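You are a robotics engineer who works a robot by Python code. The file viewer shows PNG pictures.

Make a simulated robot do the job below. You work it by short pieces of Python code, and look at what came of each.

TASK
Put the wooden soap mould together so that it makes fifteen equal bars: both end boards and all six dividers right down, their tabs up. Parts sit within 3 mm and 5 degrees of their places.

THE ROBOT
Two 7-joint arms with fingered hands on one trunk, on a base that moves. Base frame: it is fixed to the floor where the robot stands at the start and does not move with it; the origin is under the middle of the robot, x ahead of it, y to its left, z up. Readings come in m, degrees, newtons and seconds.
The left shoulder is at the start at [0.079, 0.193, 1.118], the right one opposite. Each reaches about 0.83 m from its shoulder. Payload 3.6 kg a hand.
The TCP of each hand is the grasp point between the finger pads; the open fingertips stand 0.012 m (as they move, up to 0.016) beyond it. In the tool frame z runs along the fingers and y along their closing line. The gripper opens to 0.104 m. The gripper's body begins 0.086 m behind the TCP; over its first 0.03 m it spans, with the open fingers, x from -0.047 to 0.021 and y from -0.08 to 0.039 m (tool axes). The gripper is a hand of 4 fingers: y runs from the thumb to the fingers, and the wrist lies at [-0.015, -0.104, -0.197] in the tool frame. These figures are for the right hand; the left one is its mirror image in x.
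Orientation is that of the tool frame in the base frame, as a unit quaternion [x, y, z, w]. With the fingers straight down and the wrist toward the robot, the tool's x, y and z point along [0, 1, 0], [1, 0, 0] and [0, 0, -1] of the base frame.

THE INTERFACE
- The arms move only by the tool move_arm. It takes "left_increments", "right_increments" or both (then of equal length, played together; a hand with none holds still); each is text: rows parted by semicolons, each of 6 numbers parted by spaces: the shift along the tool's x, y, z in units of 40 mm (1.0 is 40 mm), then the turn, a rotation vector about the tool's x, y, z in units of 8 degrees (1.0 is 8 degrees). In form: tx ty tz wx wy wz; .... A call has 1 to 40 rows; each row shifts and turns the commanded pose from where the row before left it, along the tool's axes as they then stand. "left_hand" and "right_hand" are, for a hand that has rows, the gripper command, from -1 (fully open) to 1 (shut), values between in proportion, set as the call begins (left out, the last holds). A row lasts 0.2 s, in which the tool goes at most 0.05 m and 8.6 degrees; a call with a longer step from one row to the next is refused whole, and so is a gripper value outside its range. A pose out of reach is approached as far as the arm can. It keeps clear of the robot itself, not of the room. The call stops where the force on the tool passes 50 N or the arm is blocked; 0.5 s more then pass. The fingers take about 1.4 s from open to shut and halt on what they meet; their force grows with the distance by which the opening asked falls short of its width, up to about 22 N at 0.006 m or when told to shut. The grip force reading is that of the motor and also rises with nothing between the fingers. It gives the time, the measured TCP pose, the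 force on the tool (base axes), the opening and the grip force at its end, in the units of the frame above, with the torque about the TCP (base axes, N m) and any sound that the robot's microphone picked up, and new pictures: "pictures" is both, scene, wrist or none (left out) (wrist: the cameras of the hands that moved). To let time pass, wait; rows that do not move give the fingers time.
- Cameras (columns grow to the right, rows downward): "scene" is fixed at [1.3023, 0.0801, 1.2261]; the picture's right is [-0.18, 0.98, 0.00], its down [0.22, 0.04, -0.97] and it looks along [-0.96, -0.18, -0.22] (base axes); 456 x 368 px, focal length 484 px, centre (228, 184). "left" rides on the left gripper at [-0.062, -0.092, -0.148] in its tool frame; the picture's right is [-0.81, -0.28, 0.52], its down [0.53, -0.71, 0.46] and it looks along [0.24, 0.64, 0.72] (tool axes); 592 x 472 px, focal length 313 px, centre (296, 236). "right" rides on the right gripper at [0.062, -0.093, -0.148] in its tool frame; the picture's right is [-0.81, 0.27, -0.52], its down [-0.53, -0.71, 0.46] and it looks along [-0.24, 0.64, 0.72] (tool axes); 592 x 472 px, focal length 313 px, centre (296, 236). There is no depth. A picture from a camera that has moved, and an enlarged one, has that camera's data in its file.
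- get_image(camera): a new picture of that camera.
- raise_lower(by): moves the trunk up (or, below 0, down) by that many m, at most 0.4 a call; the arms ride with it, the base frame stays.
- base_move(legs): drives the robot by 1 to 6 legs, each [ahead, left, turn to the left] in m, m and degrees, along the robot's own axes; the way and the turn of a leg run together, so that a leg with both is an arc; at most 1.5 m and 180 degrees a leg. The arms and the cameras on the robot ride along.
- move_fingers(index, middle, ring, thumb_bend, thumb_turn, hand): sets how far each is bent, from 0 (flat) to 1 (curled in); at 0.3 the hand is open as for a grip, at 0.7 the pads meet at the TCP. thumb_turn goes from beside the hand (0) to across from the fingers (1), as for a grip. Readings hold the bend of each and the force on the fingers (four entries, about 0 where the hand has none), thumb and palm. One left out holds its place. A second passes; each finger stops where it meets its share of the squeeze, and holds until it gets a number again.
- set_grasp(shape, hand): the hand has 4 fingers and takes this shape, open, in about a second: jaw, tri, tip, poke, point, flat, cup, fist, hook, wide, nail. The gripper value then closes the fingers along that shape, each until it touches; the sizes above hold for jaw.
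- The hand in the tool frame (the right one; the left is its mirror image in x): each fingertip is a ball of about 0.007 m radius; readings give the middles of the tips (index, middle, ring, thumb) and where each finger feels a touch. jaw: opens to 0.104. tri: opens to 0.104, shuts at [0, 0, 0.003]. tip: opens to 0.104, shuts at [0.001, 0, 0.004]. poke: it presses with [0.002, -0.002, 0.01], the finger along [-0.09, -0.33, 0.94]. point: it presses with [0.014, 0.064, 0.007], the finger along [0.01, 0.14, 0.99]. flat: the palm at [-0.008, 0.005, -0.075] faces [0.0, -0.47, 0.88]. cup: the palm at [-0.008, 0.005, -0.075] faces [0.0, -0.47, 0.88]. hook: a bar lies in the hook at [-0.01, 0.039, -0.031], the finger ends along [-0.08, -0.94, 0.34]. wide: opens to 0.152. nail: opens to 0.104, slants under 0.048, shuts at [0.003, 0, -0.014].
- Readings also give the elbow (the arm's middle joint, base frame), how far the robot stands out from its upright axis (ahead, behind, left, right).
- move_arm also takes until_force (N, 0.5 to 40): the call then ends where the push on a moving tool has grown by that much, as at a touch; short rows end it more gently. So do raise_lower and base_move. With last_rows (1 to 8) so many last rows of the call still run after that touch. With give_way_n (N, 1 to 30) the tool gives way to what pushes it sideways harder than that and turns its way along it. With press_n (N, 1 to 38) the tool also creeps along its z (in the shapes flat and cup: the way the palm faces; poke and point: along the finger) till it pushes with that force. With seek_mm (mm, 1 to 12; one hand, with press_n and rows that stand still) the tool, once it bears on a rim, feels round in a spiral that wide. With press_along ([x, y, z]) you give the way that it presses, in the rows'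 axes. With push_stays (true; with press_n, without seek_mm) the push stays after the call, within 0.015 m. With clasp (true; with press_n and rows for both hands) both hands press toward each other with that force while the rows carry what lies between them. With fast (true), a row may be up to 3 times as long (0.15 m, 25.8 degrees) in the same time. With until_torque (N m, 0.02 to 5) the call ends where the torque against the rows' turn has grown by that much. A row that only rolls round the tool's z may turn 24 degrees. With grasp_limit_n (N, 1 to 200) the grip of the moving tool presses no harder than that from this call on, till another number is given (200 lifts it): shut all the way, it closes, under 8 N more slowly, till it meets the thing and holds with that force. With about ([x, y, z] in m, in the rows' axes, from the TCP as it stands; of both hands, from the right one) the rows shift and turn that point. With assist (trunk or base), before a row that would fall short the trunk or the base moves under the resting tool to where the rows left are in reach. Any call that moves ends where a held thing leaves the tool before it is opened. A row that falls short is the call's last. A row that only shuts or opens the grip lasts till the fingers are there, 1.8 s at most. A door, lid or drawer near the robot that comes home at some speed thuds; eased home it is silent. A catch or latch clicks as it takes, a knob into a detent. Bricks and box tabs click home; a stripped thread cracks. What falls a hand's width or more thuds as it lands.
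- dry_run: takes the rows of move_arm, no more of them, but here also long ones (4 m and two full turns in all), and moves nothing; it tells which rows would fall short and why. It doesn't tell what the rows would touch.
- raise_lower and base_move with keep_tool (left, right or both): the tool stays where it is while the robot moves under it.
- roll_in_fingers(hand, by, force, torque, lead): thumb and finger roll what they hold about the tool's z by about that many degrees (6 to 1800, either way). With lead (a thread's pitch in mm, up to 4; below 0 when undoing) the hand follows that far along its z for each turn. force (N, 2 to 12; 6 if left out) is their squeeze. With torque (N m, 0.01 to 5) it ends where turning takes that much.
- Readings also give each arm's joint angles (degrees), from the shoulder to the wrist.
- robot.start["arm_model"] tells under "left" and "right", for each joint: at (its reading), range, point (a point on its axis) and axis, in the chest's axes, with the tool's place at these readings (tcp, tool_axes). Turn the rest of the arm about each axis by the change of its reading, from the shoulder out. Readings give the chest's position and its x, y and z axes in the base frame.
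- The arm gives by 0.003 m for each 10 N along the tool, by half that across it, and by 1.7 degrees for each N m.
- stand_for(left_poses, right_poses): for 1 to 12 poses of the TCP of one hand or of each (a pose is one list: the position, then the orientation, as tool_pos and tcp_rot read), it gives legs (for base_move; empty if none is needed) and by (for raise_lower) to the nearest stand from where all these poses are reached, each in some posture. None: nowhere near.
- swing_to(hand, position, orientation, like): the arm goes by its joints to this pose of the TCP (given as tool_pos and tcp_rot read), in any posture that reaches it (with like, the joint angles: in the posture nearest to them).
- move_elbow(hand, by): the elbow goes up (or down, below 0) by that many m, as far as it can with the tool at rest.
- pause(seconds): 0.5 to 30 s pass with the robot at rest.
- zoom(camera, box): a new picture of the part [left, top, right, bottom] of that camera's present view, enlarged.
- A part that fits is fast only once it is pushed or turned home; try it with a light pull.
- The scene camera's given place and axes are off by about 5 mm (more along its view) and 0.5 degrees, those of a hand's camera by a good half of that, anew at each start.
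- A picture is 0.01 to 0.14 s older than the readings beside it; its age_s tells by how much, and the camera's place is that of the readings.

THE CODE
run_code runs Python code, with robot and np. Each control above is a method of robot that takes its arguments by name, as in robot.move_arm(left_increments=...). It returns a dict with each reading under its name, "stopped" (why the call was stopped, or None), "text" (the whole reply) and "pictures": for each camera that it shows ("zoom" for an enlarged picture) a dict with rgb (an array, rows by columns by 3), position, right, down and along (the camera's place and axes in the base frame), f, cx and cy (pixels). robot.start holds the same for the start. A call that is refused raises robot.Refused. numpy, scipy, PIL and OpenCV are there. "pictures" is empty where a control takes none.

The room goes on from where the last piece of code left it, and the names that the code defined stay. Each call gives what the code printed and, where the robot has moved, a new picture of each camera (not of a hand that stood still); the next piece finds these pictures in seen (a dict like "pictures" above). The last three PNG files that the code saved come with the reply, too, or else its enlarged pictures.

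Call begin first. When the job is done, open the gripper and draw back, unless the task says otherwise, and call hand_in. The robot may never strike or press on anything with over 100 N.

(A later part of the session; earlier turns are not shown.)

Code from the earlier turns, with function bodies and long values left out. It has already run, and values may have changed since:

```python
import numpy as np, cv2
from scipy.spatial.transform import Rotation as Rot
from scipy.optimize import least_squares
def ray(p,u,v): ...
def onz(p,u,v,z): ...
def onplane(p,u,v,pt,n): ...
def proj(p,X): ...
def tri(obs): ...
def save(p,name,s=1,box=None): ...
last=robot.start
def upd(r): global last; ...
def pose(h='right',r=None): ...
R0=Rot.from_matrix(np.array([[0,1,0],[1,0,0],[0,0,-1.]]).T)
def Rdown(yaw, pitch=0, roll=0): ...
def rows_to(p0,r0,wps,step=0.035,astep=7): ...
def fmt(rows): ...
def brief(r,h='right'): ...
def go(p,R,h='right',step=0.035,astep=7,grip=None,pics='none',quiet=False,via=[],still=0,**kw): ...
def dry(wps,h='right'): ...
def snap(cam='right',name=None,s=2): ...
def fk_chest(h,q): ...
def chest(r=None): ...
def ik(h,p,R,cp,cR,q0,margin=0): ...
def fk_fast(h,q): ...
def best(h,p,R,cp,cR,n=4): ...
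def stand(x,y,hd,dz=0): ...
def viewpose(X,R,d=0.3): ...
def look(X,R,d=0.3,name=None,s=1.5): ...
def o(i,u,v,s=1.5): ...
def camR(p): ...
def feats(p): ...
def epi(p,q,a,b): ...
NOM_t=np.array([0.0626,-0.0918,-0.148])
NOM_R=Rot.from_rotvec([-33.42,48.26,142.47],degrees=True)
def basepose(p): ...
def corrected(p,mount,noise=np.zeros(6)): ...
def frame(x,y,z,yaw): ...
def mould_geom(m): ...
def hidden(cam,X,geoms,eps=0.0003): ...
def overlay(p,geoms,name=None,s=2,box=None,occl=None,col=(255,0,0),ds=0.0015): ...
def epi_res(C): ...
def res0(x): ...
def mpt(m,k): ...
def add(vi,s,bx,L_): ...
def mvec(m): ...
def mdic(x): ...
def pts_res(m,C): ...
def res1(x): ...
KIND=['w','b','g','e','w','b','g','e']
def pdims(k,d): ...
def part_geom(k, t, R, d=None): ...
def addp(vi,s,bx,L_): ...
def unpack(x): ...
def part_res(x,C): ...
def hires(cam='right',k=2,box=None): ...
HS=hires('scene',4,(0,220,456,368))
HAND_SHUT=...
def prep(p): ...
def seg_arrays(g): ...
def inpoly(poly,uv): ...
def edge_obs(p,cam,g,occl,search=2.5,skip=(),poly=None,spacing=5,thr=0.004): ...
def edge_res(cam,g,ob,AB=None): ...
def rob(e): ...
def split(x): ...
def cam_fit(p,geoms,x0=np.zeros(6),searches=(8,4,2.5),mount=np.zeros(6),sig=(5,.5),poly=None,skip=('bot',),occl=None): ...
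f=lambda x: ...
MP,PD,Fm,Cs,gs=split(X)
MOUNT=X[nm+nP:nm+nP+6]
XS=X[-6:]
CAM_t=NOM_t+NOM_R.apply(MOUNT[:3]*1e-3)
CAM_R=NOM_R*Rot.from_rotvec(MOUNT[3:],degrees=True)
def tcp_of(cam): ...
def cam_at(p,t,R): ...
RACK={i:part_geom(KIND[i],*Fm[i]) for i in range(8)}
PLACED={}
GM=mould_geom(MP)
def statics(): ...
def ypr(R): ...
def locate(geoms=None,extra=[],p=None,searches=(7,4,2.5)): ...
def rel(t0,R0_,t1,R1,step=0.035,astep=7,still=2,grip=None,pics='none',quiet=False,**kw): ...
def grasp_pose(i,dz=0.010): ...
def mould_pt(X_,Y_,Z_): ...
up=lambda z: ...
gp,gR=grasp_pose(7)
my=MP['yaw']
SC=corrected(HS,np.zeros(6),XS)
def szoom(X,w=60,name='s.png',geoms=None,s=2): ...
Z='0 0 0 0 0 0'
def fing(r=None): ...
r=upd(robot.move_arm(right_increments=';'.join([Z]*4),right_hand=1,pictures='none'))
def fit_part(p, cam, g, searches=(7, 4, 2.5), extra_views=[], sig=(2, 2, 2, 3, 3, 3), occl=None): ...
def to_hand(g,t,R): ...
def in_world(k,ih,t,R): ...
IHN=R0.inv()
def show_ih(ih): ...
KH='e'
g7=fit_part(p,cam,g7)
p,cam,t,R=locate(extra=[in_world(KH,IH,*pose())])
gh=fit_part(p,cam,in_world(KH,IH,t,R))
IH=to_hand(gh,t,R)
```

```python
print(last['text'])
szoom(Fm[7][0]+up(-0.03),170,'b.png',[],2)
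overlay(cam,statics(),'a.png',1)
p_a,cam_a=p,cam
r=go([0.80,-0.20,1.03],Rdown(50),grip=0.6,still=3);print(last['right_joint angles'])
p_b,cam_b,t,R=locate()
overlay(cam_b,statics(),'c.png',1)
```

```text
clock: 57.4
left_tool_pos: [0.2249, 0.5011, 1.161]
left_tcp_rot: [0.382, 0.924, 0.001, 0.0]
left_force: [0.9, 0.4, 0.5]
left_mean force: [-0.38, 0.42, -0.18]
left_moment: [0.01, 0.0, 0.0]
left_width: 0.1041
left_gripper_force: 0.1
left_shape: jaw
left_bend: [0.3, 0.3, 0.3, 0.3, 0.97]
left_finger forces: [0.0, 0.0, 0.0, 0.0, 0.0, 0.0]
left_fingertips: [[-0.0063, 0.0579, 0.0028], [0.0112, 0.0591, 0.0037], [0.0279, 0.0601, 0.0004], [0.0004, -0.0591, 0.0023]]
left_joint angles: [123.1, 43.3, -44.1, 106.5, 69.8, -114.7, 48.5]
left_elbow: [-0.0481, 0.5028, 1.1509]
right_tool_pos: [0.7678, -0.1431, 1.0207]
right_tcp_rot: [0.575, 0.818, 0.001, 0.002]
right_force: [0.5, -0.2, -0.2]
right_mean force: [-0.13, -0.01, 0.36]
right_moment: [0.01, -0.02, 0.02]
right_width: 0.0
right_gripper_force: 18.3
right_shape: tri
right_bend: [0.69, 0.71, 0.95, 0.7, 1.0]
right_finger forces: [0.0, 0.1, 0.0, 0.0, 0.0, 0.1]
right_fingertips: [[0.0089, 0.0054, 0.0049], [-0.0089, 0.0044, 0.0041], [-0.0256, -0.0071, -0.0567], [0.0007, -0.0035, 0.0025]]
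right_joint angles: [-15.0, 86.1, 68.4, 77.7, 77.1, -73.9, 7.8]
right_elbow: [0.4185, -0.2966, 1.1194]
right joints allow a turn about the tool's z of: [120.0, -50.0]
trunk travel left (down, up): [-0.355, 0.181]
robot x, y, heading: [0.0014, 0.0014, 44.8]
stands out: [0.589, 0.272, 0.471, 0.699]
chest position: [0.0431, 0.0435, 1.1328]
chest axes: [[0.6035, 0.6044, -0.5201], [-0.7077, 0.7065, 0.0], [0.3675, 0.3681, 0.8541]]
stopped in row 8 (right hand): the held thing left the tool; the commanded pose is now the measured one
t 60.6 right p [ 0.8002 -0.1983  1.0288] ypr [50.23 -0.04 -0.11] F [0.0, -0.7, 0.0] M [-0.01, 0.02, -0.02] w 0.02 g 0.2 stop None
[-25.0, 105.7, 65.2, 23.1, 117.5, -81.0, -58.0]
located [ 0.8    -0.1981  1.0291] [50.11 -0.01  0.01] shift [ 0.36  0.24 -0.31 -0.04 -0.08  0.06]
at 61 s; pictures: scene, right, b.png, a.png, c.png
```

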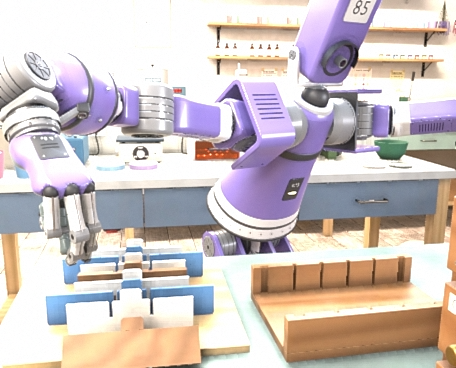

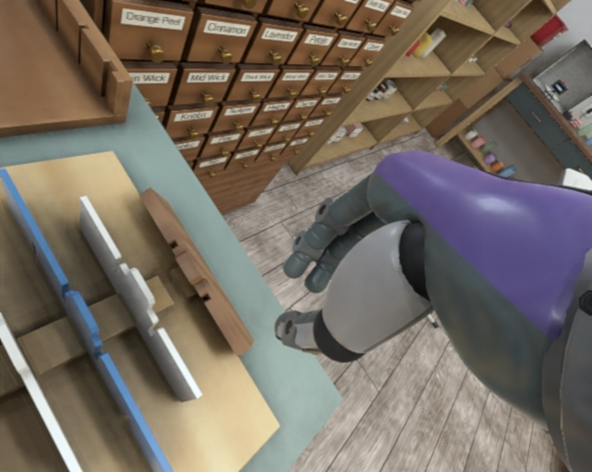

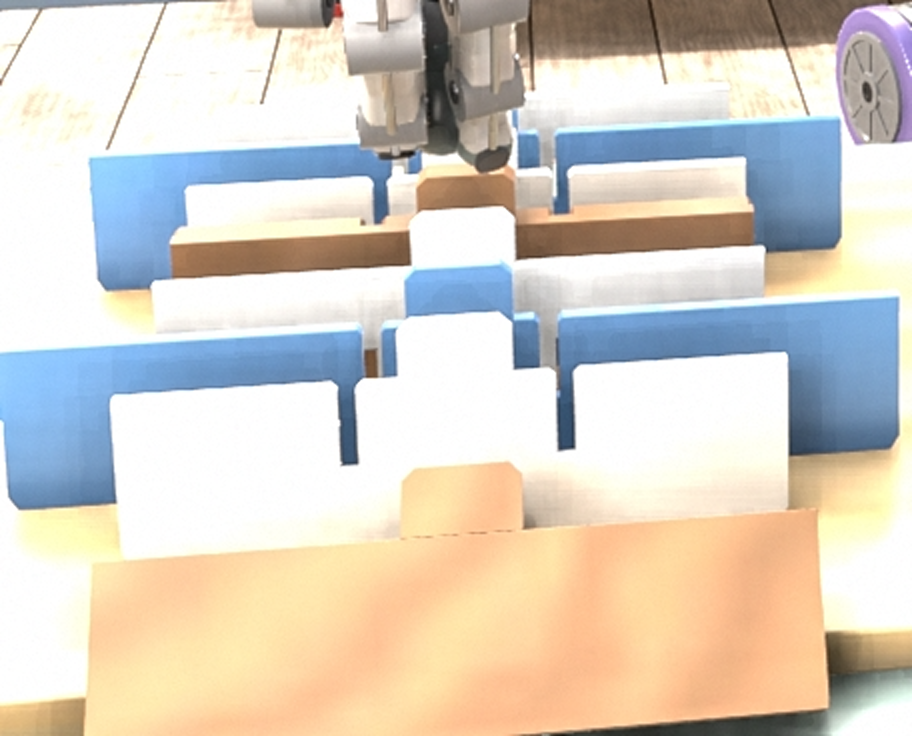

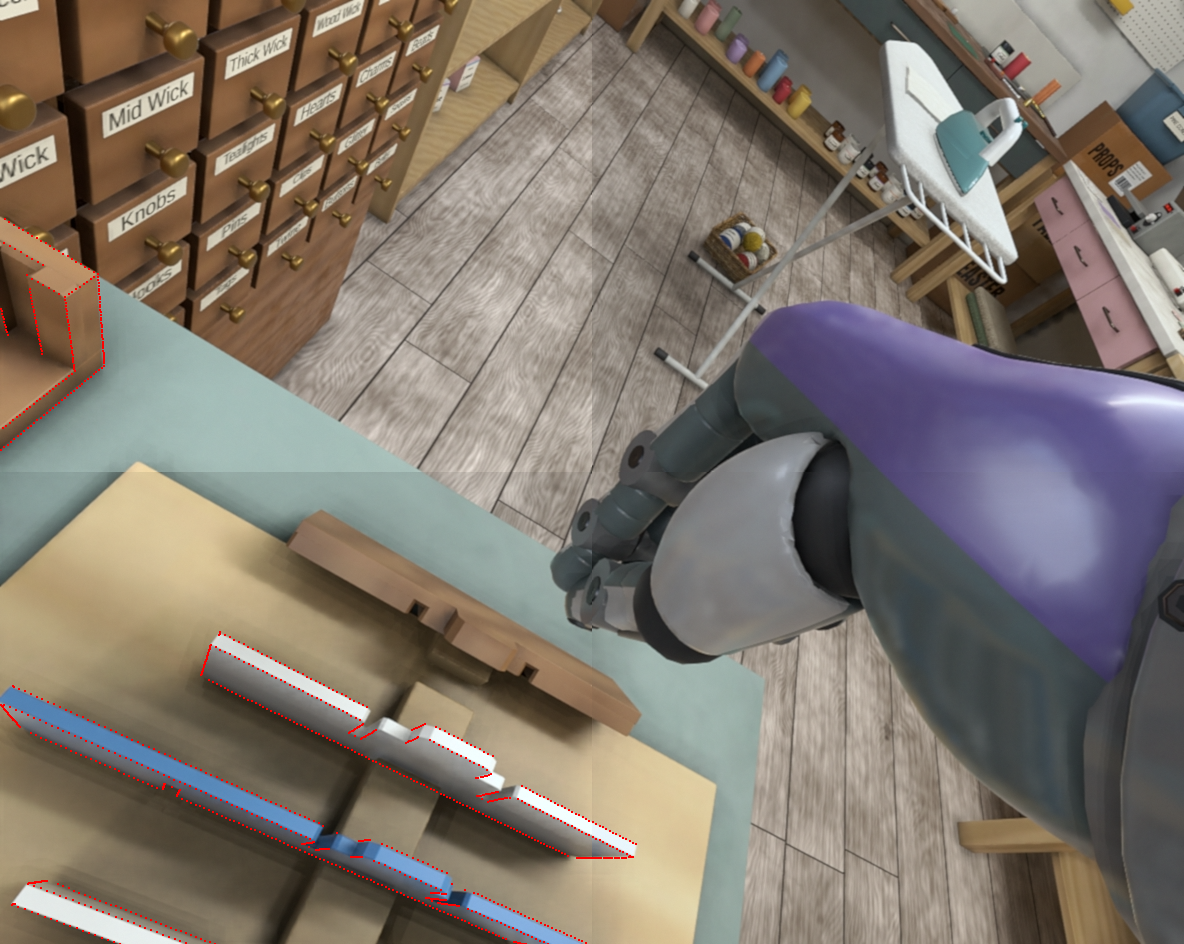

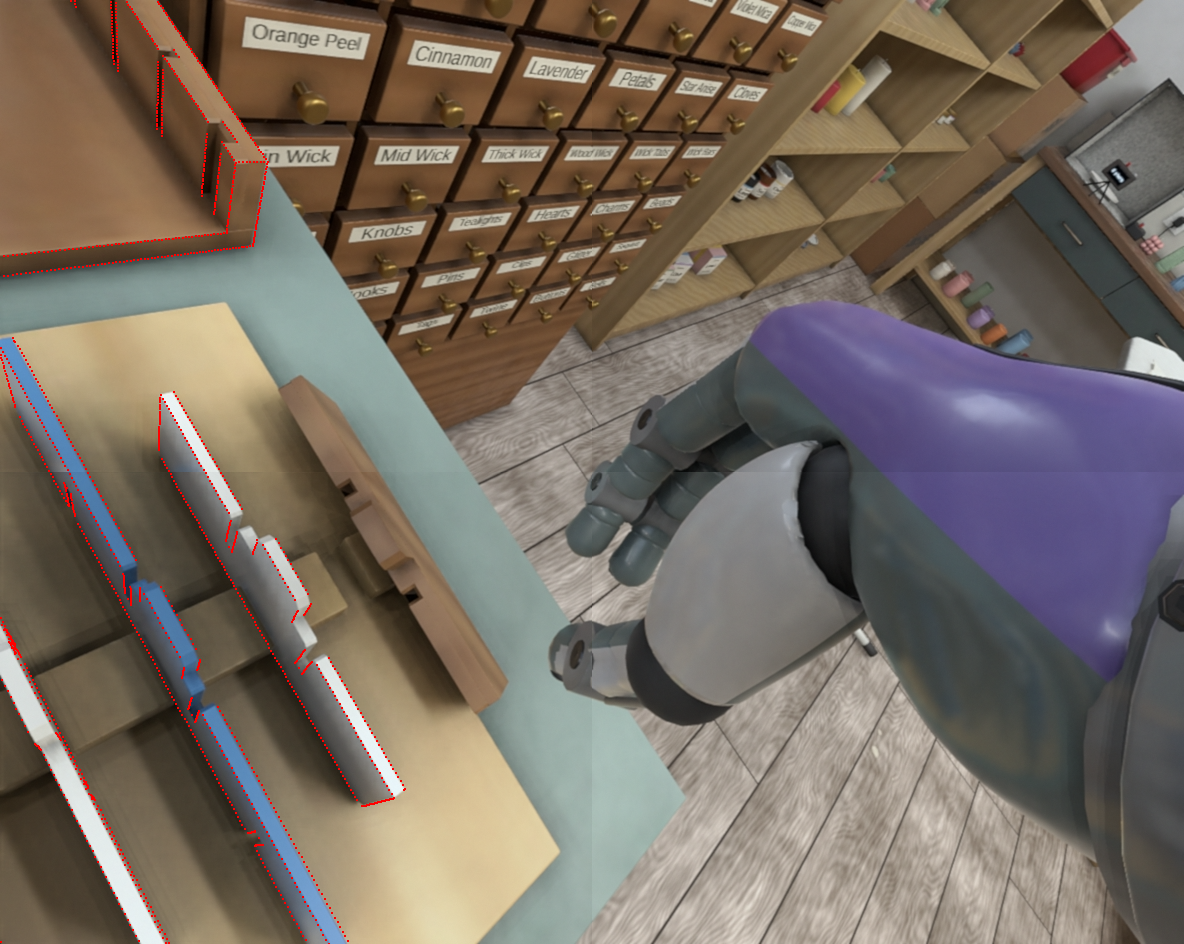

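```python
l,ht,h=pdims('e',PD)
pts=[(cam_a,[-ht,l,0],(287,543)),(cam_a,[ht,l,0],(303,526)),(cam_a,[ht,-l,0],(641,716)),(cam_a,[ht,l,-h],(322,510)),(cam_a,[ht,-l,-h],(611,678)),(cam_b,[-ht,l,0],(279,389)),(cam_b,[ht,l,0],(302,376)),(cam_b,[ht,-l,0],(507,683)),(cam_b,[-ht,-l,0],(480,712))]
def f(x):
    R_=Rot.from_euler('ZYX',x[3:],degrees=True)
    return np.concatenate([proj(c,x[:3]+R_.apply(X_))-uv for c,X_,uv in pts])
so=least_squares(f,[0.78,-0.14,0.92,20,-35,0]);print(so.x,so.fun)
g7=part_geom('e',so.x[:3],Rot.from_euler('ZYX',so.x[3:],degrees=True).as_matrix())
g7=fit_part(p_b,cam_b,g7,searches=(4,2.5),extra_views=[(p_a,cam_a,HAND_SHUT)])
print(g7['t'],Rot.from_matrix(g7['R']).as_euler('ZYX',degrees=True),'in rack frame',Fm[7][1].T@(g7['t']-Fm[7][0]))
print('bottom',[Fm[7][1].T@(g7['t']+g7['R']@[s*ht,0,-h]-Fm[7][0]) for s in(-1,1)])
print('table edge',Fm[7][1].T@(onz(cam_b,565,615,0.883)-Fm[7][0]),Fm[7][1].T@(onz(cam_b,445,430,0.883)-Fm[7][0]))
overlay(cam_b,[g7],'a.png',2,(200,330,600,780))
szoom(g7['t'],160,'b.png',[g7])
```

```text
[  0.7813  -0.1334   0.9201  20.6599 -33.6435  -1.7833] [-2.4188  2.3908 -0.4742 -7.3783  1.6763 -7.6025 -1.3288  1.3846  2.5281 -1.2615 -0.7692  1.4367  0.4931  0.3659 -3.0935 10.1504 -0.9481 -1.1016]
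  part fit [-0.1  -0.85 -0.29  2.78  0.21 -0.2 ] n 366 med 0.81 sd [0.1  0.15 0.59 0.5  0.13 0.09]
[ 0.7816 -0.1342  0.9198] [ 20.4135 -33.4342   1.1319] in rack frame [ 0.0166  0.0024 -0.0174]
bottom [array([ 0.0361,  0.0035, -0.058 ]), array([ 0.0462,  0.0036, -0.0513])]
table edge [ 0.0963 -0.0704 -0.0542] [ 0.0957  0.0532 -0.0542]
at 61 s; pictures: a.png, b.png
```

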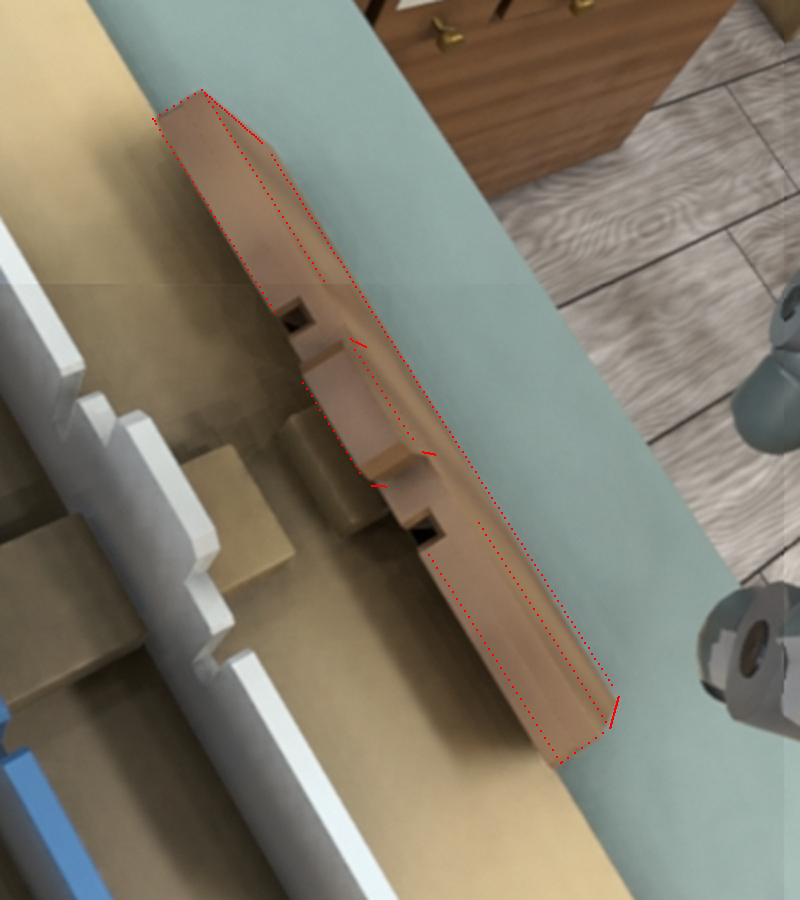

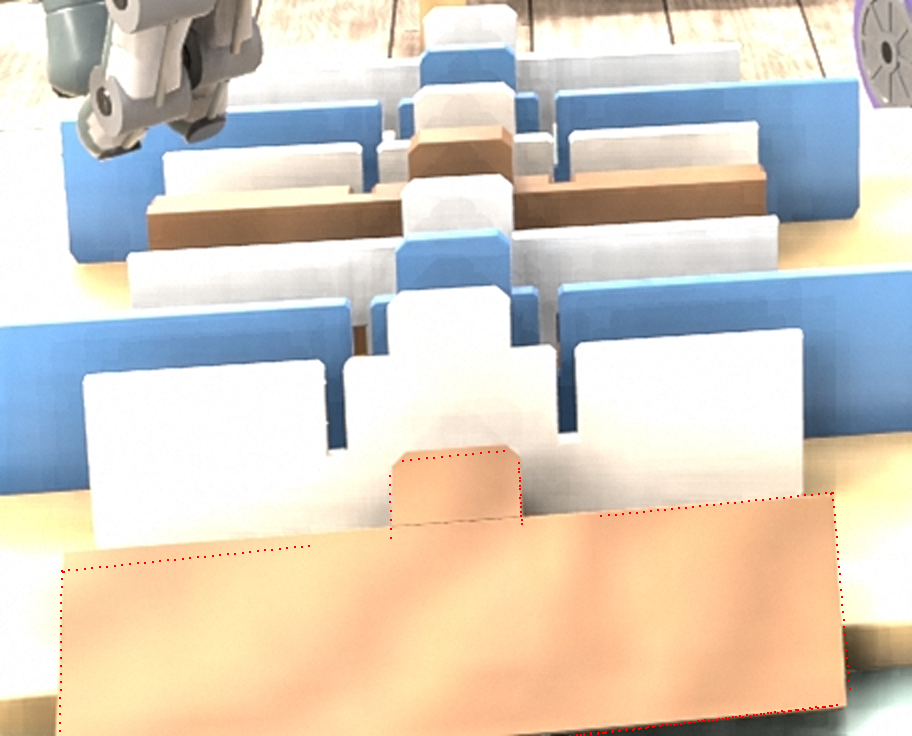

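```python
def scene_hi(X,w=150):
    z=szoom(X,w,None);return z
zs=scene_hi(g7['t'],160)
g7=fit_part(p_b,cam_b,g7,searches=(10,6,4,2.5),extra_views=[(p_a,cam_a,HAND_SHUT),(zs,zs,None)])
print(g7['t'],Rot.from_matrix(g7['R']).as_euler('ZYX',degrees=True))
RACK[7]=g7
def approach(i,dz=0.005,gv=0.75,dy=0.0):
    gp,gR=grasp_pose(i,dz);gp=gp+gR.apply([0,dy,0])
    go(gp+up(.06),gR,grip=gv,still=2,quiet=True)
    go(gp+up(.032),gR,still=3,quiet=True)
    p,cam,t,R=locate()
    rel(t,R,gp+up(.028),gR,still=3,quiet=True)
    p,cam,t,R=locate();print('err mm',gR.inv().apply(t-gp)*1000,last['right_fingertips'])
    r=rel(t,R,gp,gR,step=0.005,still=3,until_force=3);print(last['right_finger forces'])
    p,cam,t,R=locate();print('err mm',gR.inv().apply(t-gp)*1000)
    return p,cam,t,R
p,cam,t,R=approach(6)
overlay(cam,statics(),'a.png',2,(280,400,800,850))
```

```text
part fit [-0.97  0.26  1.44 -1.6  -1.53 -0.69] n 655 med 0.18 sd [0.03 0.04 0.05 0.05 0.07 0.03]
[ 0.7801 -0.1346  0.9205] [ 19.5656 -34.9605   0.0105]
located [ 0.7309 -0.1541  0.973 ] [19.96  0.46  0.12] shift [-0.57  0.55 -0.75  0.01 -0.14 -0.07]
located [ 0.734  -0.1535  0.9711] [19.44 -0.02  0.04] shift [ 0.08 -0.02  0.   -0.04 -0.06 -0.09]
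err mm [ -0.1609   0.2506 -28.5496] [[0.0086, 0.0129, 0.0041], [-0.0084, 0.0136, 0.0047], [-0.0253, -0.0067, -0.0552], [-0.0003, -0.0144, 0.0023]]
t 66.0 right p [ 0.7344 -0.1543  0.9423] ypr [19.38 -0.16 -0.03] F [0.9, 0.1, -0.5] M [-0.01, 0.02, 0.04] w 0.0135 g 0.1 stop None
   mean F [0.09, -0.02, -0.12]
[0.1, 0.0, 0.1, 0.0, 0.1, 0.0]
located [ 0.7343 -0.1536  0.9424] [19.4   0.    0.14] shift [-0.06  0.21  0.58 -0.12 -0.15  0.04]
err mm [-0.3906  0.416   0.1877]
at 66 s; pictures: scene, right, a.png
```

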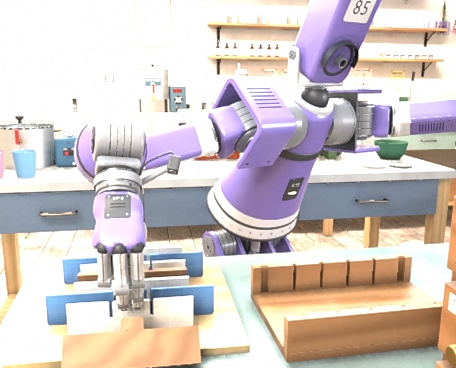

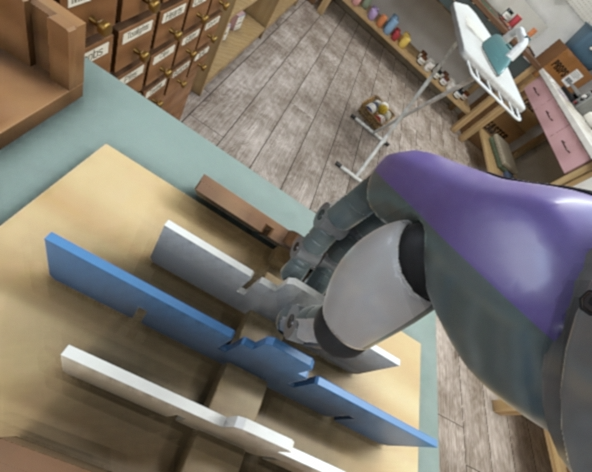

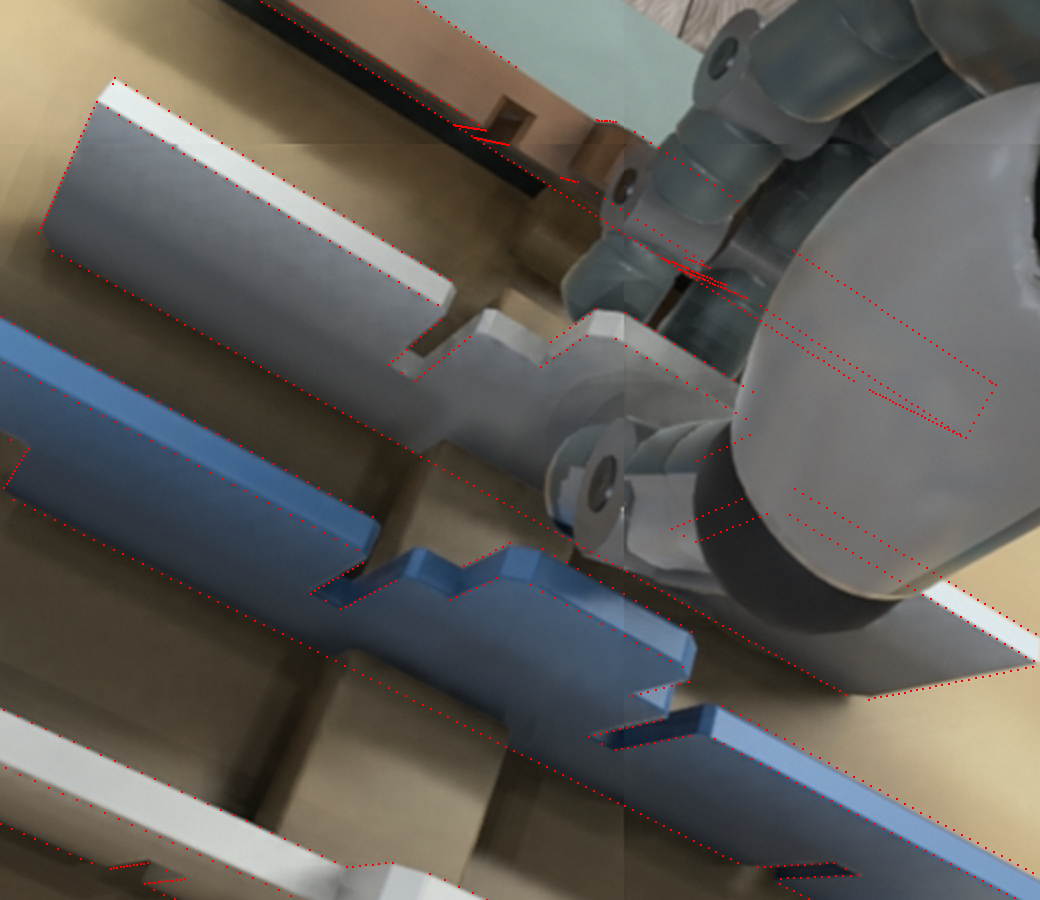

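```python
r=upd(robot.move_arm(right_increments=';'.join([Z]*6),right_hand=1,grasp_limit_n=8,pictures='none'));brief(r);fing()
g6=RACK.pop(6);KH='g'
p,cam,t,R=locate(extra=[g6]);gh=fit_part(p,cam,g6);IH=to_hand(gh,t,R);show_ih(IH)
def measure(scene=False,searches=(7,4,2.5)):
    global IH,gh,p,cam,t,R
    p,cam,t,R=locate(extra=[in_world(KH,IH,*pose())])
    ex=[]
    if scene:
        zs=scene_hi(in_world(KH,IH,t,R)['t']+up(-.02),170);ex=[(zs,zs,None)]
    gh=fit_part(p,cam,in_world(KH,IH,t,R),searches=searches,extra_views=ex);IH=to_hand(gh,t,R);show_ih(IH)
    print('  part ypr',np.round(Rot.from_matrix(gh['R']).as_euler('ZYX',degrees=True),2),gh['t'])
rel(t,R,t+up(.005),R,step=0.003,still=2);fing();measure()
for i in range(2):
    r=upd(robot.pause(seconds=3));brief(r);fing();measure()
overlay(cam,[gh],'a.png',2,(280,400,800,850))
```

```text
t 68.3 right p [ 0.7345 -0.1542  0.9422] ypr [19.38 -0.25  0.04] F [0.0, 1.0, -0.3] M [0.02, 0.02, -0.02] w 0.0008 g 7.8 stop None
   tips [[0.0079, 0.0051, 0.0035], [-0.0087, 0.0062, 0.0033], [-0.0247, -0.0054, -0.0652], [0.0, -0.0096, 0.003]] ff [4.8, 2.8, 0.1, 0.0, 7.2, 0.1] {'right_touch': [[0.0078, 0.0004, 0.0056], [-0.0078, 0.0003, 0.0035], None, [-0.0002, -0.004, 0.0011]]}
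located [ 0.7344 -0.1536  0.9423] [19.38 -0.04  0.22] shift [-0.01  0.2   0.61 -0.13 -0.17  0.06]
  part fit [-0.48 -0.01 -0.57 -0.04 -1.24  1.54] n 246 med 0.41 sd [0.1  0.06 0.19 0.11 0.1  0.06]
  in hand mm [ 0.05 -1.02  5.31] rot(tool xyz) [-1.2  -0.25 -1.72]
t 69.2 right p [ 0.7349 -0.1535  0.9468] ypr [19.38 -0.16 -0.03] F [-0.1, 0.0, 0.1] M [0.02, -0.01, 0.02] w 0.0005 g 8.3 stop None
   mean F [0.41, 0.01, -0.58]
   tips [[0.0079, 0.0051, 0.0035], [-0.0092, 0.0062, 0.004], [-0.0255, -0.0044, -0.0655], [0.0, -0.0096, 0.003]] ff [4.5, 3.3, 0.0, 0.0, 7.2, 0.0] {'right_touch': [[0.0082, 0.0005, 0.0052], [-0.0091, -0.0001, 0.004], None, [-0.0005, -0.0045, 0.0022]]}
located [ 0.7344 -0.1537  0.9471] [19.39 -0.05  0.17] shift [ 0.17 -0.58  0.4  -0.07 -0.11  0.09]
  part fit [-0.12 -0.24 -0.02 -1.66  0.15 -0.25] n 251 med 0.39 sd [0.09 0.06 0.18 0.1  0.11 0.05]
  in hand mm [-0.19 -1.13  5.33] rot(tool xyz) [-1.07 -1.92 -1.46]
  part ypr [20.86 -1.1  -1.76] [ 0.7334 -0.1542  0.9418]
t 72.2 right p [ 0.7349 -0.1534  0.9469] ypr [19.38 -0.25  0.04] F [0.6, 0.2, -0.7] M [0.01, 0.02, 0.02] w 0.0005 g 8.5 stop None
   tips [[0.0079, 0.0051, 0.0035], [-0.0092, 0.0062, 0.004], [-0.0255, -0.0044, -0.0655], [0.0, -0.0096, 0.003]] ff [4.3, 3.2, 0.0, 0.0, 7.1, 0.0] {'right_touch': [[0.0079, -0.0006, 0.0045], [-0.0091, 0.0017, 0.004], None, [0.0, -0.004, 0.0017]]}
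located [ 0.7345 -0.1536  0.9472] [19.39 -0.07  0.15] shift [ 0.23 -0.47  0.39 -0.11 -0.09  0.05]
  part fit [ 0.02  0.03  0.03 -0.04  0.03  0.31] n 251 med 0.4 sd [0.09 0.06 0.18 0.1  0.11 0.05]
  in hand mm [-0.16 -1.11  5.3 ] rot(tool xyz) [-1.04 -1.96 -1.77]
  part ypr [21.17 -1.08 -1.83] [ 0.7335 -0.1541  0.9418]
t 75.2 right p [ 0.735  -0.1535  0.9469] ypr [19.38 -0.25  0.04] F [0.5, -1.0, -0.7] M [0.0, 0.0, -0.03] w 0.0002 g 8.5 stop None
   tips [[0.0079, 0.0051, 0.0035], [-0.0092, 0.0062, 0.004], [-0.0255, -0.0044, -0.0655], [-0.0001, -0.0088, 0.0019]] ff [4.6, 2.8, 0.0, 0.0, 6.9, 0.0] {'right_touch': [[0.0076, 0.0001, 0.0047], [-0.0089, 0.001, 0.0032], None, [0.0003, -0.0044, 0.002]]}
located [ 0.7345 -0.1536  0.9472] [19.37 -0.08  0.15] shift [ 0.15 -0.41  0.4  -0.11 -0.08  0.06]
  part fit [ 0.2  -0.09 -0.12  0.26  0.21  0.35] n 250 med 0.38 sd [0.09 0.06 0.18 0.1  0.11 0.05]
  in hand mm [-0.25 -0.91  5.42] rot(tool xyz) [-0.82 -1.71 -2.12]
  part ypr [21.5  -0.87 -1.58] [ 0.7337 -0.1542  0.9418]
at 75 s; pictures: scene, right, a.png
```

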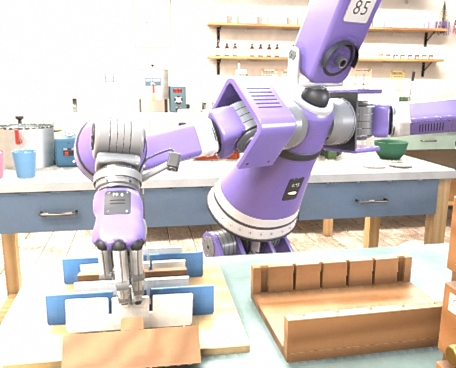

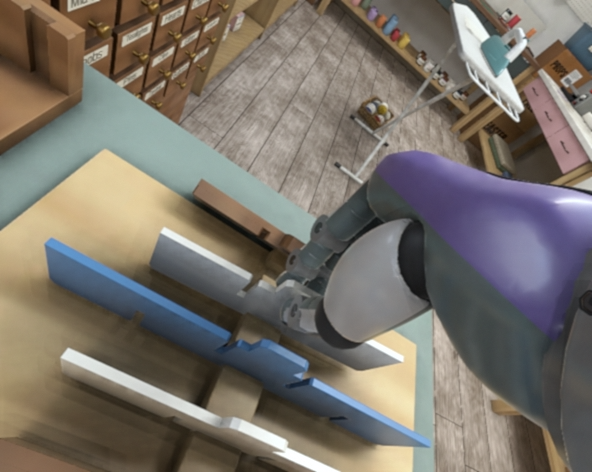

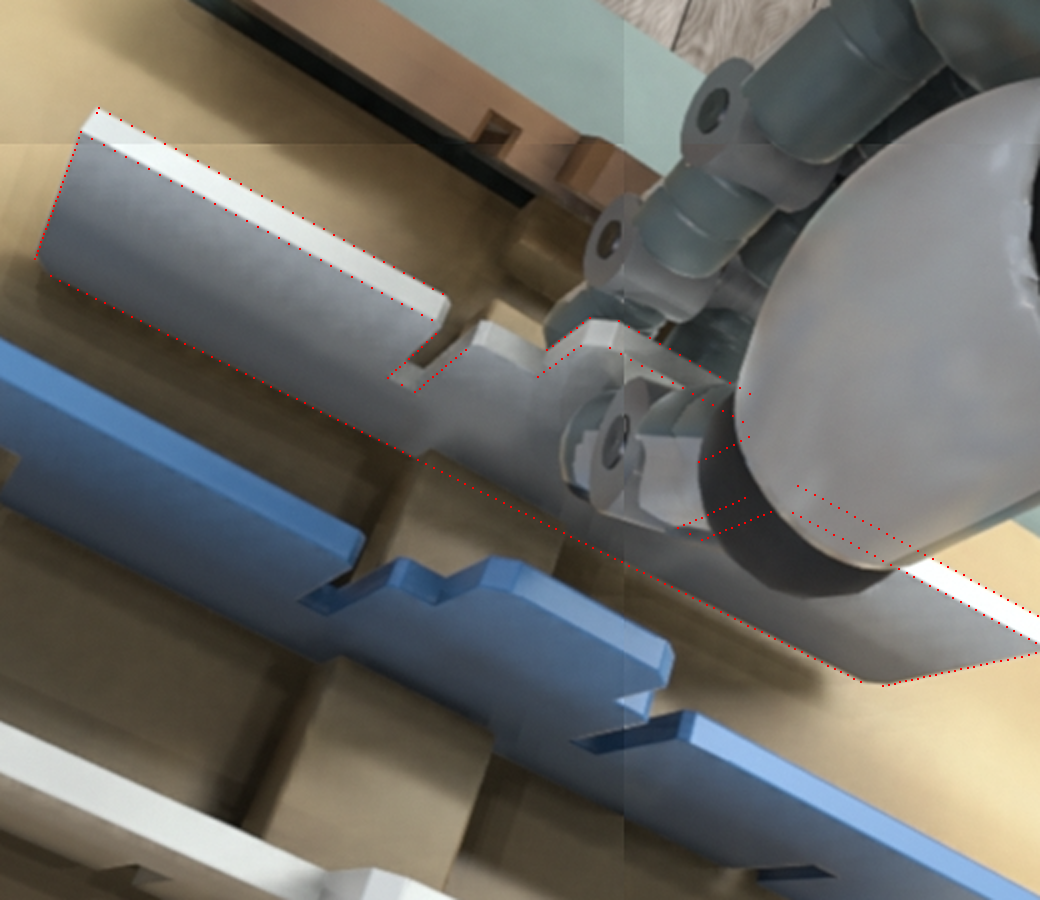

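```python
rel(t,R,t+up(.010),R,step=0.004,still=2);fing();measure(True)
for i in range(2):
    r=upd(robot.pause(seconds=2));brief(r);fing();measure(True)
overlay(cam,[gh],'a.png',2,(280,400,800,850))
szoom(gh['t'],170,'b.png',[gh])
```

```text
t 76.3 right p [ 0.7349 -0.1538  0.958 ] ypr [19.38 -0.19  0.13] F [0.0, -0.7, 0.3] M [0.02, 0.02, 0.03] w 0.0001 g 7.8 stop None
   mean F [0.07, -0.18, -0.35]
   tips [[0.0096, 0.0058, 0.0044], [-0.0079, 0.0066, 0.0035], [-0.0255, -0.0044, -0.0655], [-0.0006, -0.0094, 0.0027]] ff [4.0, 2.8, 0.1, 0.0, 6.9, 0.0] {'right_touch': [[0.0075, 0.0003, 0.0032], [-0.0088, 0.0011, 0.0039], None, [0.0, -0.0028, 0.0035]]}
located [ 0.7347 -0.1538  0.9574] [19.41 -0.06  0.21] shift [ 0.16 -0.88 -0.96 -0.   -0.14 -0.01]
  part fit [-0.6   0.41  0.87  1.45  2.71  1.69] n 501 med 0.49 sd [0.05 0.04 0.06 0.05 0.19 0.04]
  in hand mm [ 0.17 -1.54  4.58] rot(tool xyz) [ 1.94 -0.32 -3.77]
  part ypr [23.19  1.87 -0.05] [ 0.7332 -0.1541  0.9528]
t 78.3 right p [ 0.7349 -0.1538  0.9579] ypr [19.38 -0.16 -0.03] F [1.0, -0.4, -0.5] M [0.0, -0.03, -0.01] w 0.0001 g 8.1 stop None
   tips [[0.0096, 0.0058, 0.0044], [-0.0091, 0.0068, 0.0038], [-0.0255, -0.0044, -0.0655], [-0.0006, -0.0094, 0.0027]] ff [4.1, 3.4, 0.0, 0.0, 7.5, 0.0] {'right_touch': [[0.0085, -0.0002, 0.0049], [-0.0084, 0.0011, 0.002], None, [-0.0001, -0.0027, 0.0038]]}
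located [ 0.7347 -0.1538  0.9573] [19.4  -0.06  0.19] shift [ 0.15 -1.07 -0.92  0.03 -0.18  0.05]
  part fit [ 0.11 -0.28 -0.17 -1.26  0.64 -0.89] n 505 med 0.44 sd [0.04 0.04 0.05 0.05 0.1  0.04]
  in hand mm [-0.11 -1.41  4.75] rot(tool xyz) [ 2.54 -1.62 -2.9 ]
  part ypr [22.28  2.5  -1.37] [ 0.7334 -0.1544  0.9525]
t 80.3 right p [ 0.7349 -0.1538  0.9579] ypr [19.38 -0.16 -0.03] F [0.4, -0.4, 0.0] M [0.02, -0.01, 0.02] w 0.0001 g 8.3 stop None
   tips [[0.0096, 0.0058, 0.0044], [-0.0093, 0.0068, 0.0035], [-0.0255, -0.0044, -0.0655], [-0.0006, -0.0094, 0.0027]] ff [4.3, 3.2, 0.1, 0.1, 7.4, 0.1] {'right_touch': [[0.0081, 0.0006, 0.0035], [-0.0092, 0.0014, 0.0037], None, [-0.0001, -0.0026, 0.0024]]}
located [ 0.7347 -0.1538  0.9573] [19.4  -0.05  0.18] shift [ 0.18 -1.05 -0.86  0.01 -0.18  0.04]
  part fit [ 0.23 -0.04  0.    0.25  0.64  1.2 ] n 501 med 0.41 sd [0.05 0.04 0.06 0.05 0.1  0.04]
  in hand mm [-0.14 -1.18  4.75] rot(tool xyz) [ 3.2  -1.35 -4.08]
  part ypr [23.46  3.18 -1.06] [ 0.7336 -0.1543  0.9525]
at 80 s; pictures: scene, right, a.png, b.png
```

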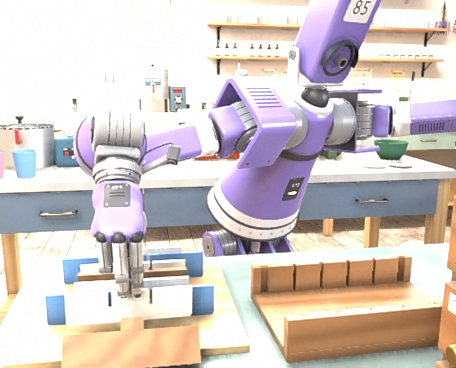

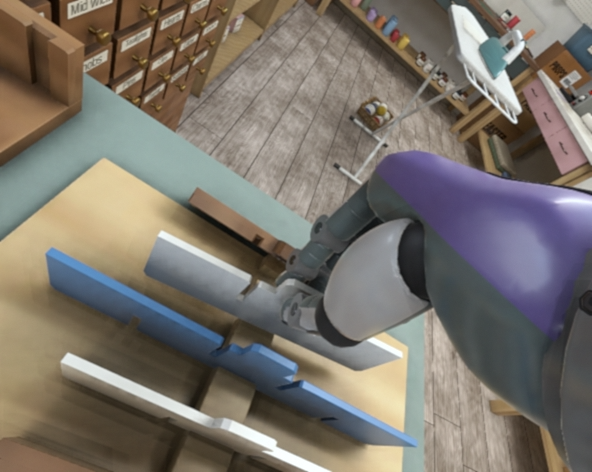

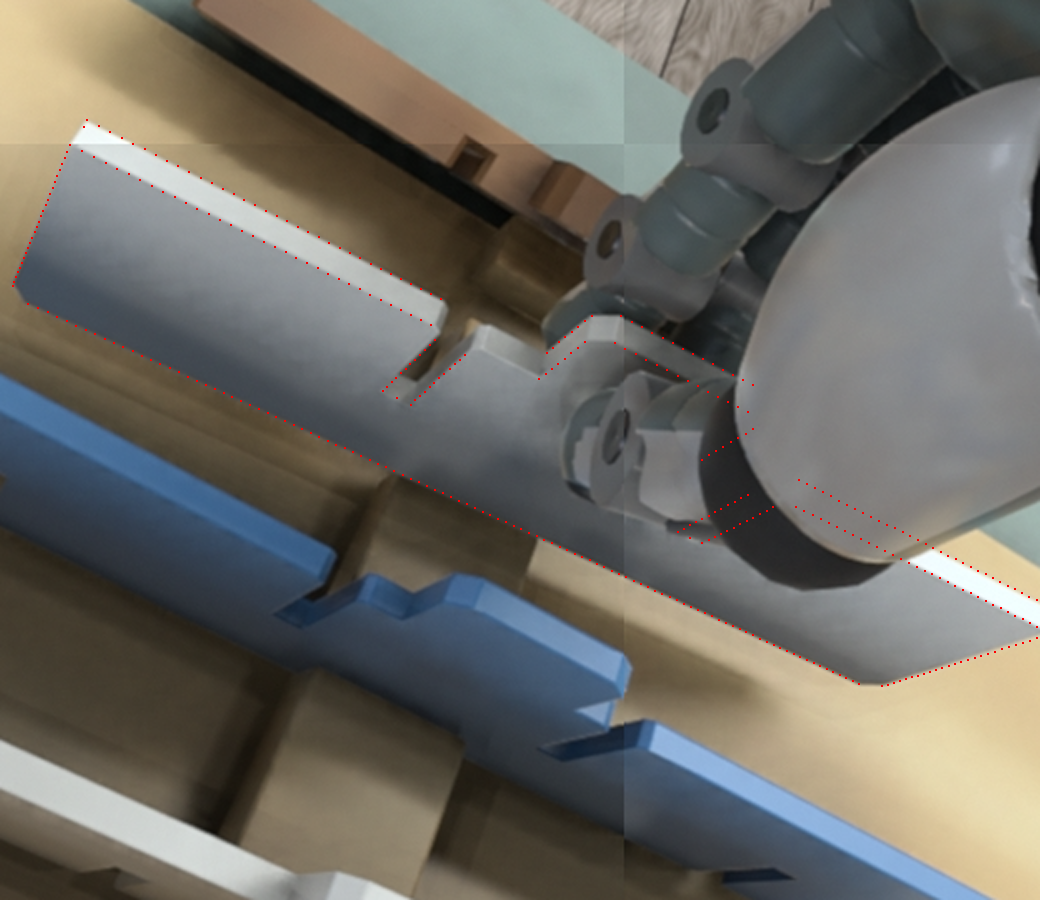

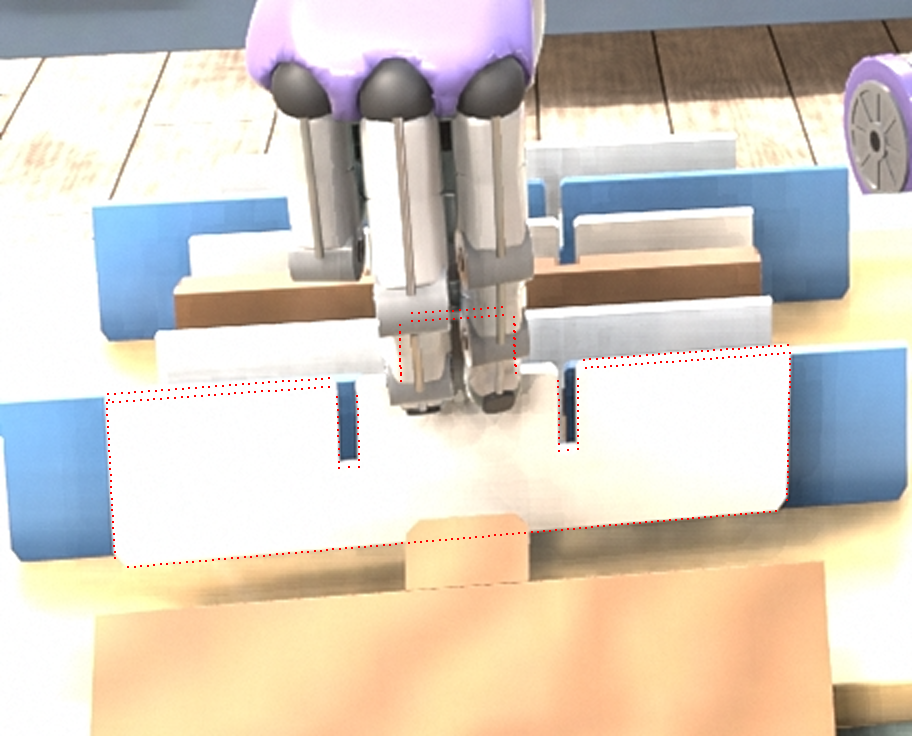

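```python
import io,contextlib
def qmeasure(scene=True,**k):
    with contextlib.redirect_stdout(io.StringIO()): measure(scene,**k)
    print(last['clock'],'ih',np.round(IH[0]*1000,2),np.round((IH[1]*IHN.inv()).as_rotvec(degrees=True),2),'ypr',np.round(Rot.from_matrix(gh['R']).as_euler('ZYX',degrees=True),2),'g',last['right_gripper_force'])
for i in range(8):
    r=upd(robot.pause(seconds=0.5 if i<4 else 1.5));qmeasure()
    if abs((IH[1]*IHN.inv()).as_rotvec(degrees=True)[0])>7:break
fing()
overlay(cam,[gh],'a.png',2,(280,400,800,850))
```

```text
80.8 ih [-0.13 -1.21  4.72] [ 3.17 -1.36 -4.08] ypr [23.46  3.14 -1.07] g 8.1
81.3 ih [-0.13 -1.19  4.74] [ 3.2  -1.36 -4.08] ypr [23.46  3.18 -1.05] g 7.9
81.8 ih [-0.13 -1.2   4.74] [ 3.19 -1.36 -4.08] ypr [23.46  3.17 -1.06] g 8.5
82.3 ih [-0.13 -1.21  4.74] [ 3.18 -1.36 -4.07] ypr [23.45  3.16 -1.07] g 8.3
83.8 ih [-0.12 -1.21  4.71] [ 3.17 -1.38 -4.07] ypr [23.45  3.14 -1.08] g 7.8
85.3 ih [-0.02 -1.8   3.93] [ 5.05  0.88 -5.83] ypr [25.3   4.93  1.33] g 7.9
86.8 ih [-0.01 -1.64  4.28] [ 3.51  0.96 -4.74] ypr [24.19  3.39  1.29] g 7.6
88.3 ih [ 0.2  -1.4   4.58] [ 3.5   0.63 -4.51] ypr [23.95  3.4   0.95] g 8.3
   tips [[0.0088, 0.0046, 0.004], [-0.0092, 0.0065, 0.004], [-0.0255, -0.0044, -0.0655], [0.0005, -0.0087, 0.0022]] ff [4.0, 3.4, 0.1, 0.0, 7.3, 0.0] {'right_touch': [[0.0093, 0.0005, 0.0039], [-0.01, 0.0012, 0.0048], None, [-0.0006, -0.0038, 0.0029]]}
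at 88 s; pictures: scene, a.png
```

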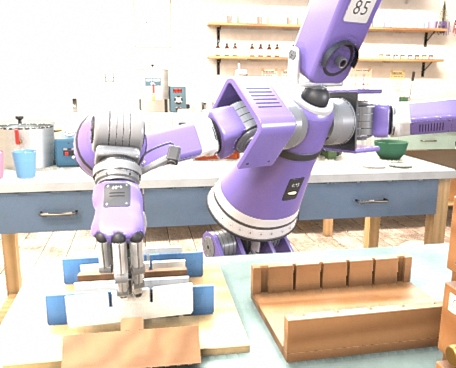

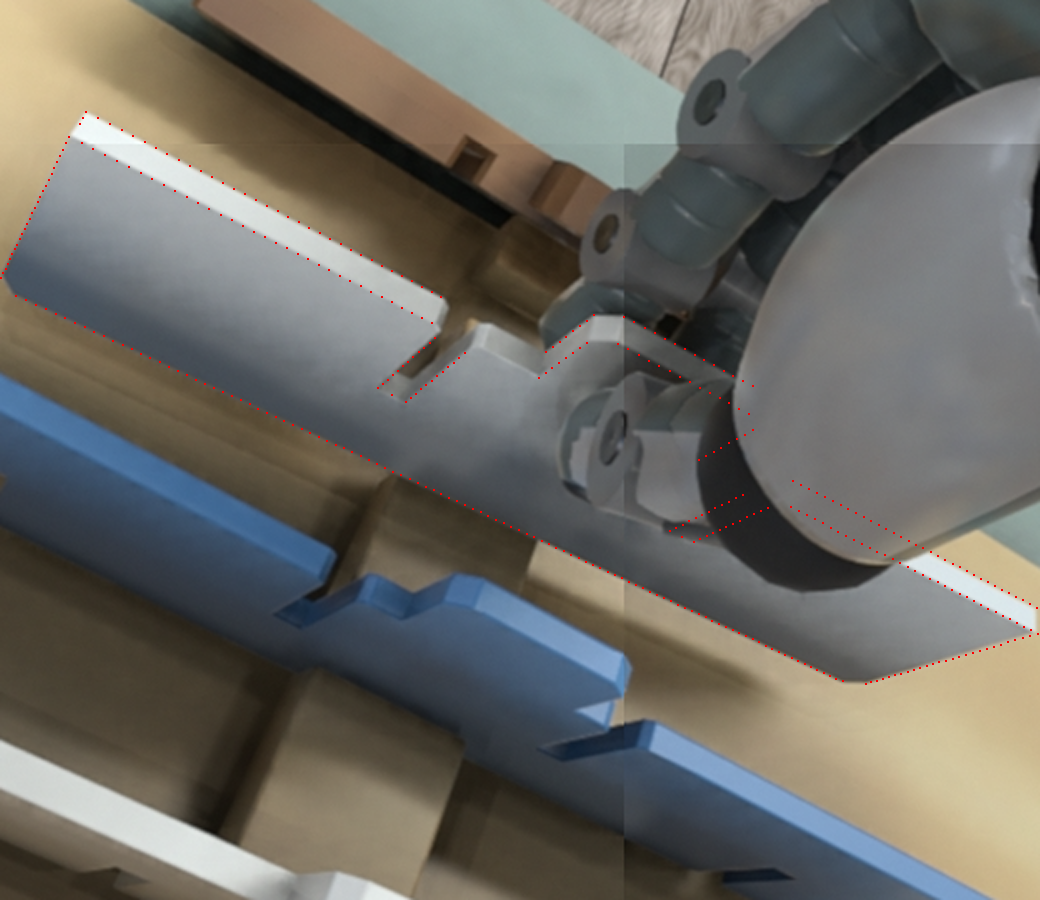

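```python
def slot_pose(Xc,Yc,yaw_rel,lift=0.0):
    # part pose when seated, raised by lift
    return mould_pt(Xc,Yc,lift-0.0003),Rot.from_euler('z',MP['yaw']+yaw_rel,degrees=True)
def tcp_for(pt,pR,ih=None):
    ih=ih or IH
    R_=pR*ih[1].inv();return pt-R_.apply(ih[0]),R_
SL=(0,1.5*MP['pitch'],90)
rel(t,R,t+up(.06),R,step=0.012,still=1);qmeasure(False)
t1,R1=tcp_for(*slot_pose(*SL,lift=0.075))
mid=(mould_pt(0.0,-0.10,0.085),Rdown(60))
d=dry([mid,(t1,R1),tcp_for(*slot_pose(*SL))])
if 'every row' in d['text']:
    go(t1,R1,via=[mid],step=0.02,astep=5,still=3);print(last['right_joint angles'],last['right_elbow']);fing()
    measure(True,searches=(14,8,4,2.5))
    overlay(cam,[gh,GM],'a.png',1)
    szoom(gh['t']+up(-.03),170,'b.png',[gh,GM])
```

```text
t 89.9 right p [ 0.7344 -0.1538  1.0167] ypr [19.38 -0.16 -0.03] F [-0.3, -0.1, -0.2] M [-0.03, -0.01, 0.02] w 0.0007 g 7.7 stop None
   mean F None
89.9 ih [ 0.27 -1.29  4.85] [ 3.75  0.56 -4.34] ypr [23.84  3.53  0.72] g 7.7
every row is in reach
right fingertips at the last pose, as now bent (base frame): [[0.58, 0.219, 0.942], [0.597, 0.226, 0.942], [0.617, 0.216, 1.011], [0.593, 0.208, 0.942]]
t 94.9 right p [0.5894 0.214  1.0195] ypr [107.27  -3.92  -0.13] F [-0.8, 0.0, -0.5] M [-0.01, 0.0, -0.05] w 0.0008 g 7.6 stop None
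[-31.8, 120.9, 66.1, 81.5, 133.3, -62.3, -49.7] [0.4902, -0.1393, 1.1938]
   tips [[0.0088, 0.0046, 0.004], [-0.0095, 0.0059, 0.0041], [-0.0255, -0.0044, -0.0655], [-0.0004, -0.0087, 0.002]] ff [4.2, 3.4, 0.0, 0.1, 7.7, 0.1] {'right_touch': [[0.0081, 0.0, 0.0045], [-0.0088, 0.0016, 0.0027], None, [-0.0005, -0.003, 0.0028]]}
located [0.5897 0.2157 1.0208] [106.98  -3.98  -0.3 ] shift [-1.25  0.52  1.03 -0.2   0.3   0.09]
  part fit [ 0.05 -0.14 -0.23 -0.89  1.11 -0.99] n 474 med 0.34 sd [0.06 0.05 0.09 0.08 0.1  0.05]
  in hand mm [ 0.13 -1.25  5.08] rot(tool xyz) [ 4.82 -0.41 -3.38]
  part ypr [110.32   0.88  -0.8 ] [0.5898 0.2148 1.0156]
at 95 s; pictures: scene, right, a.png, b.png
```

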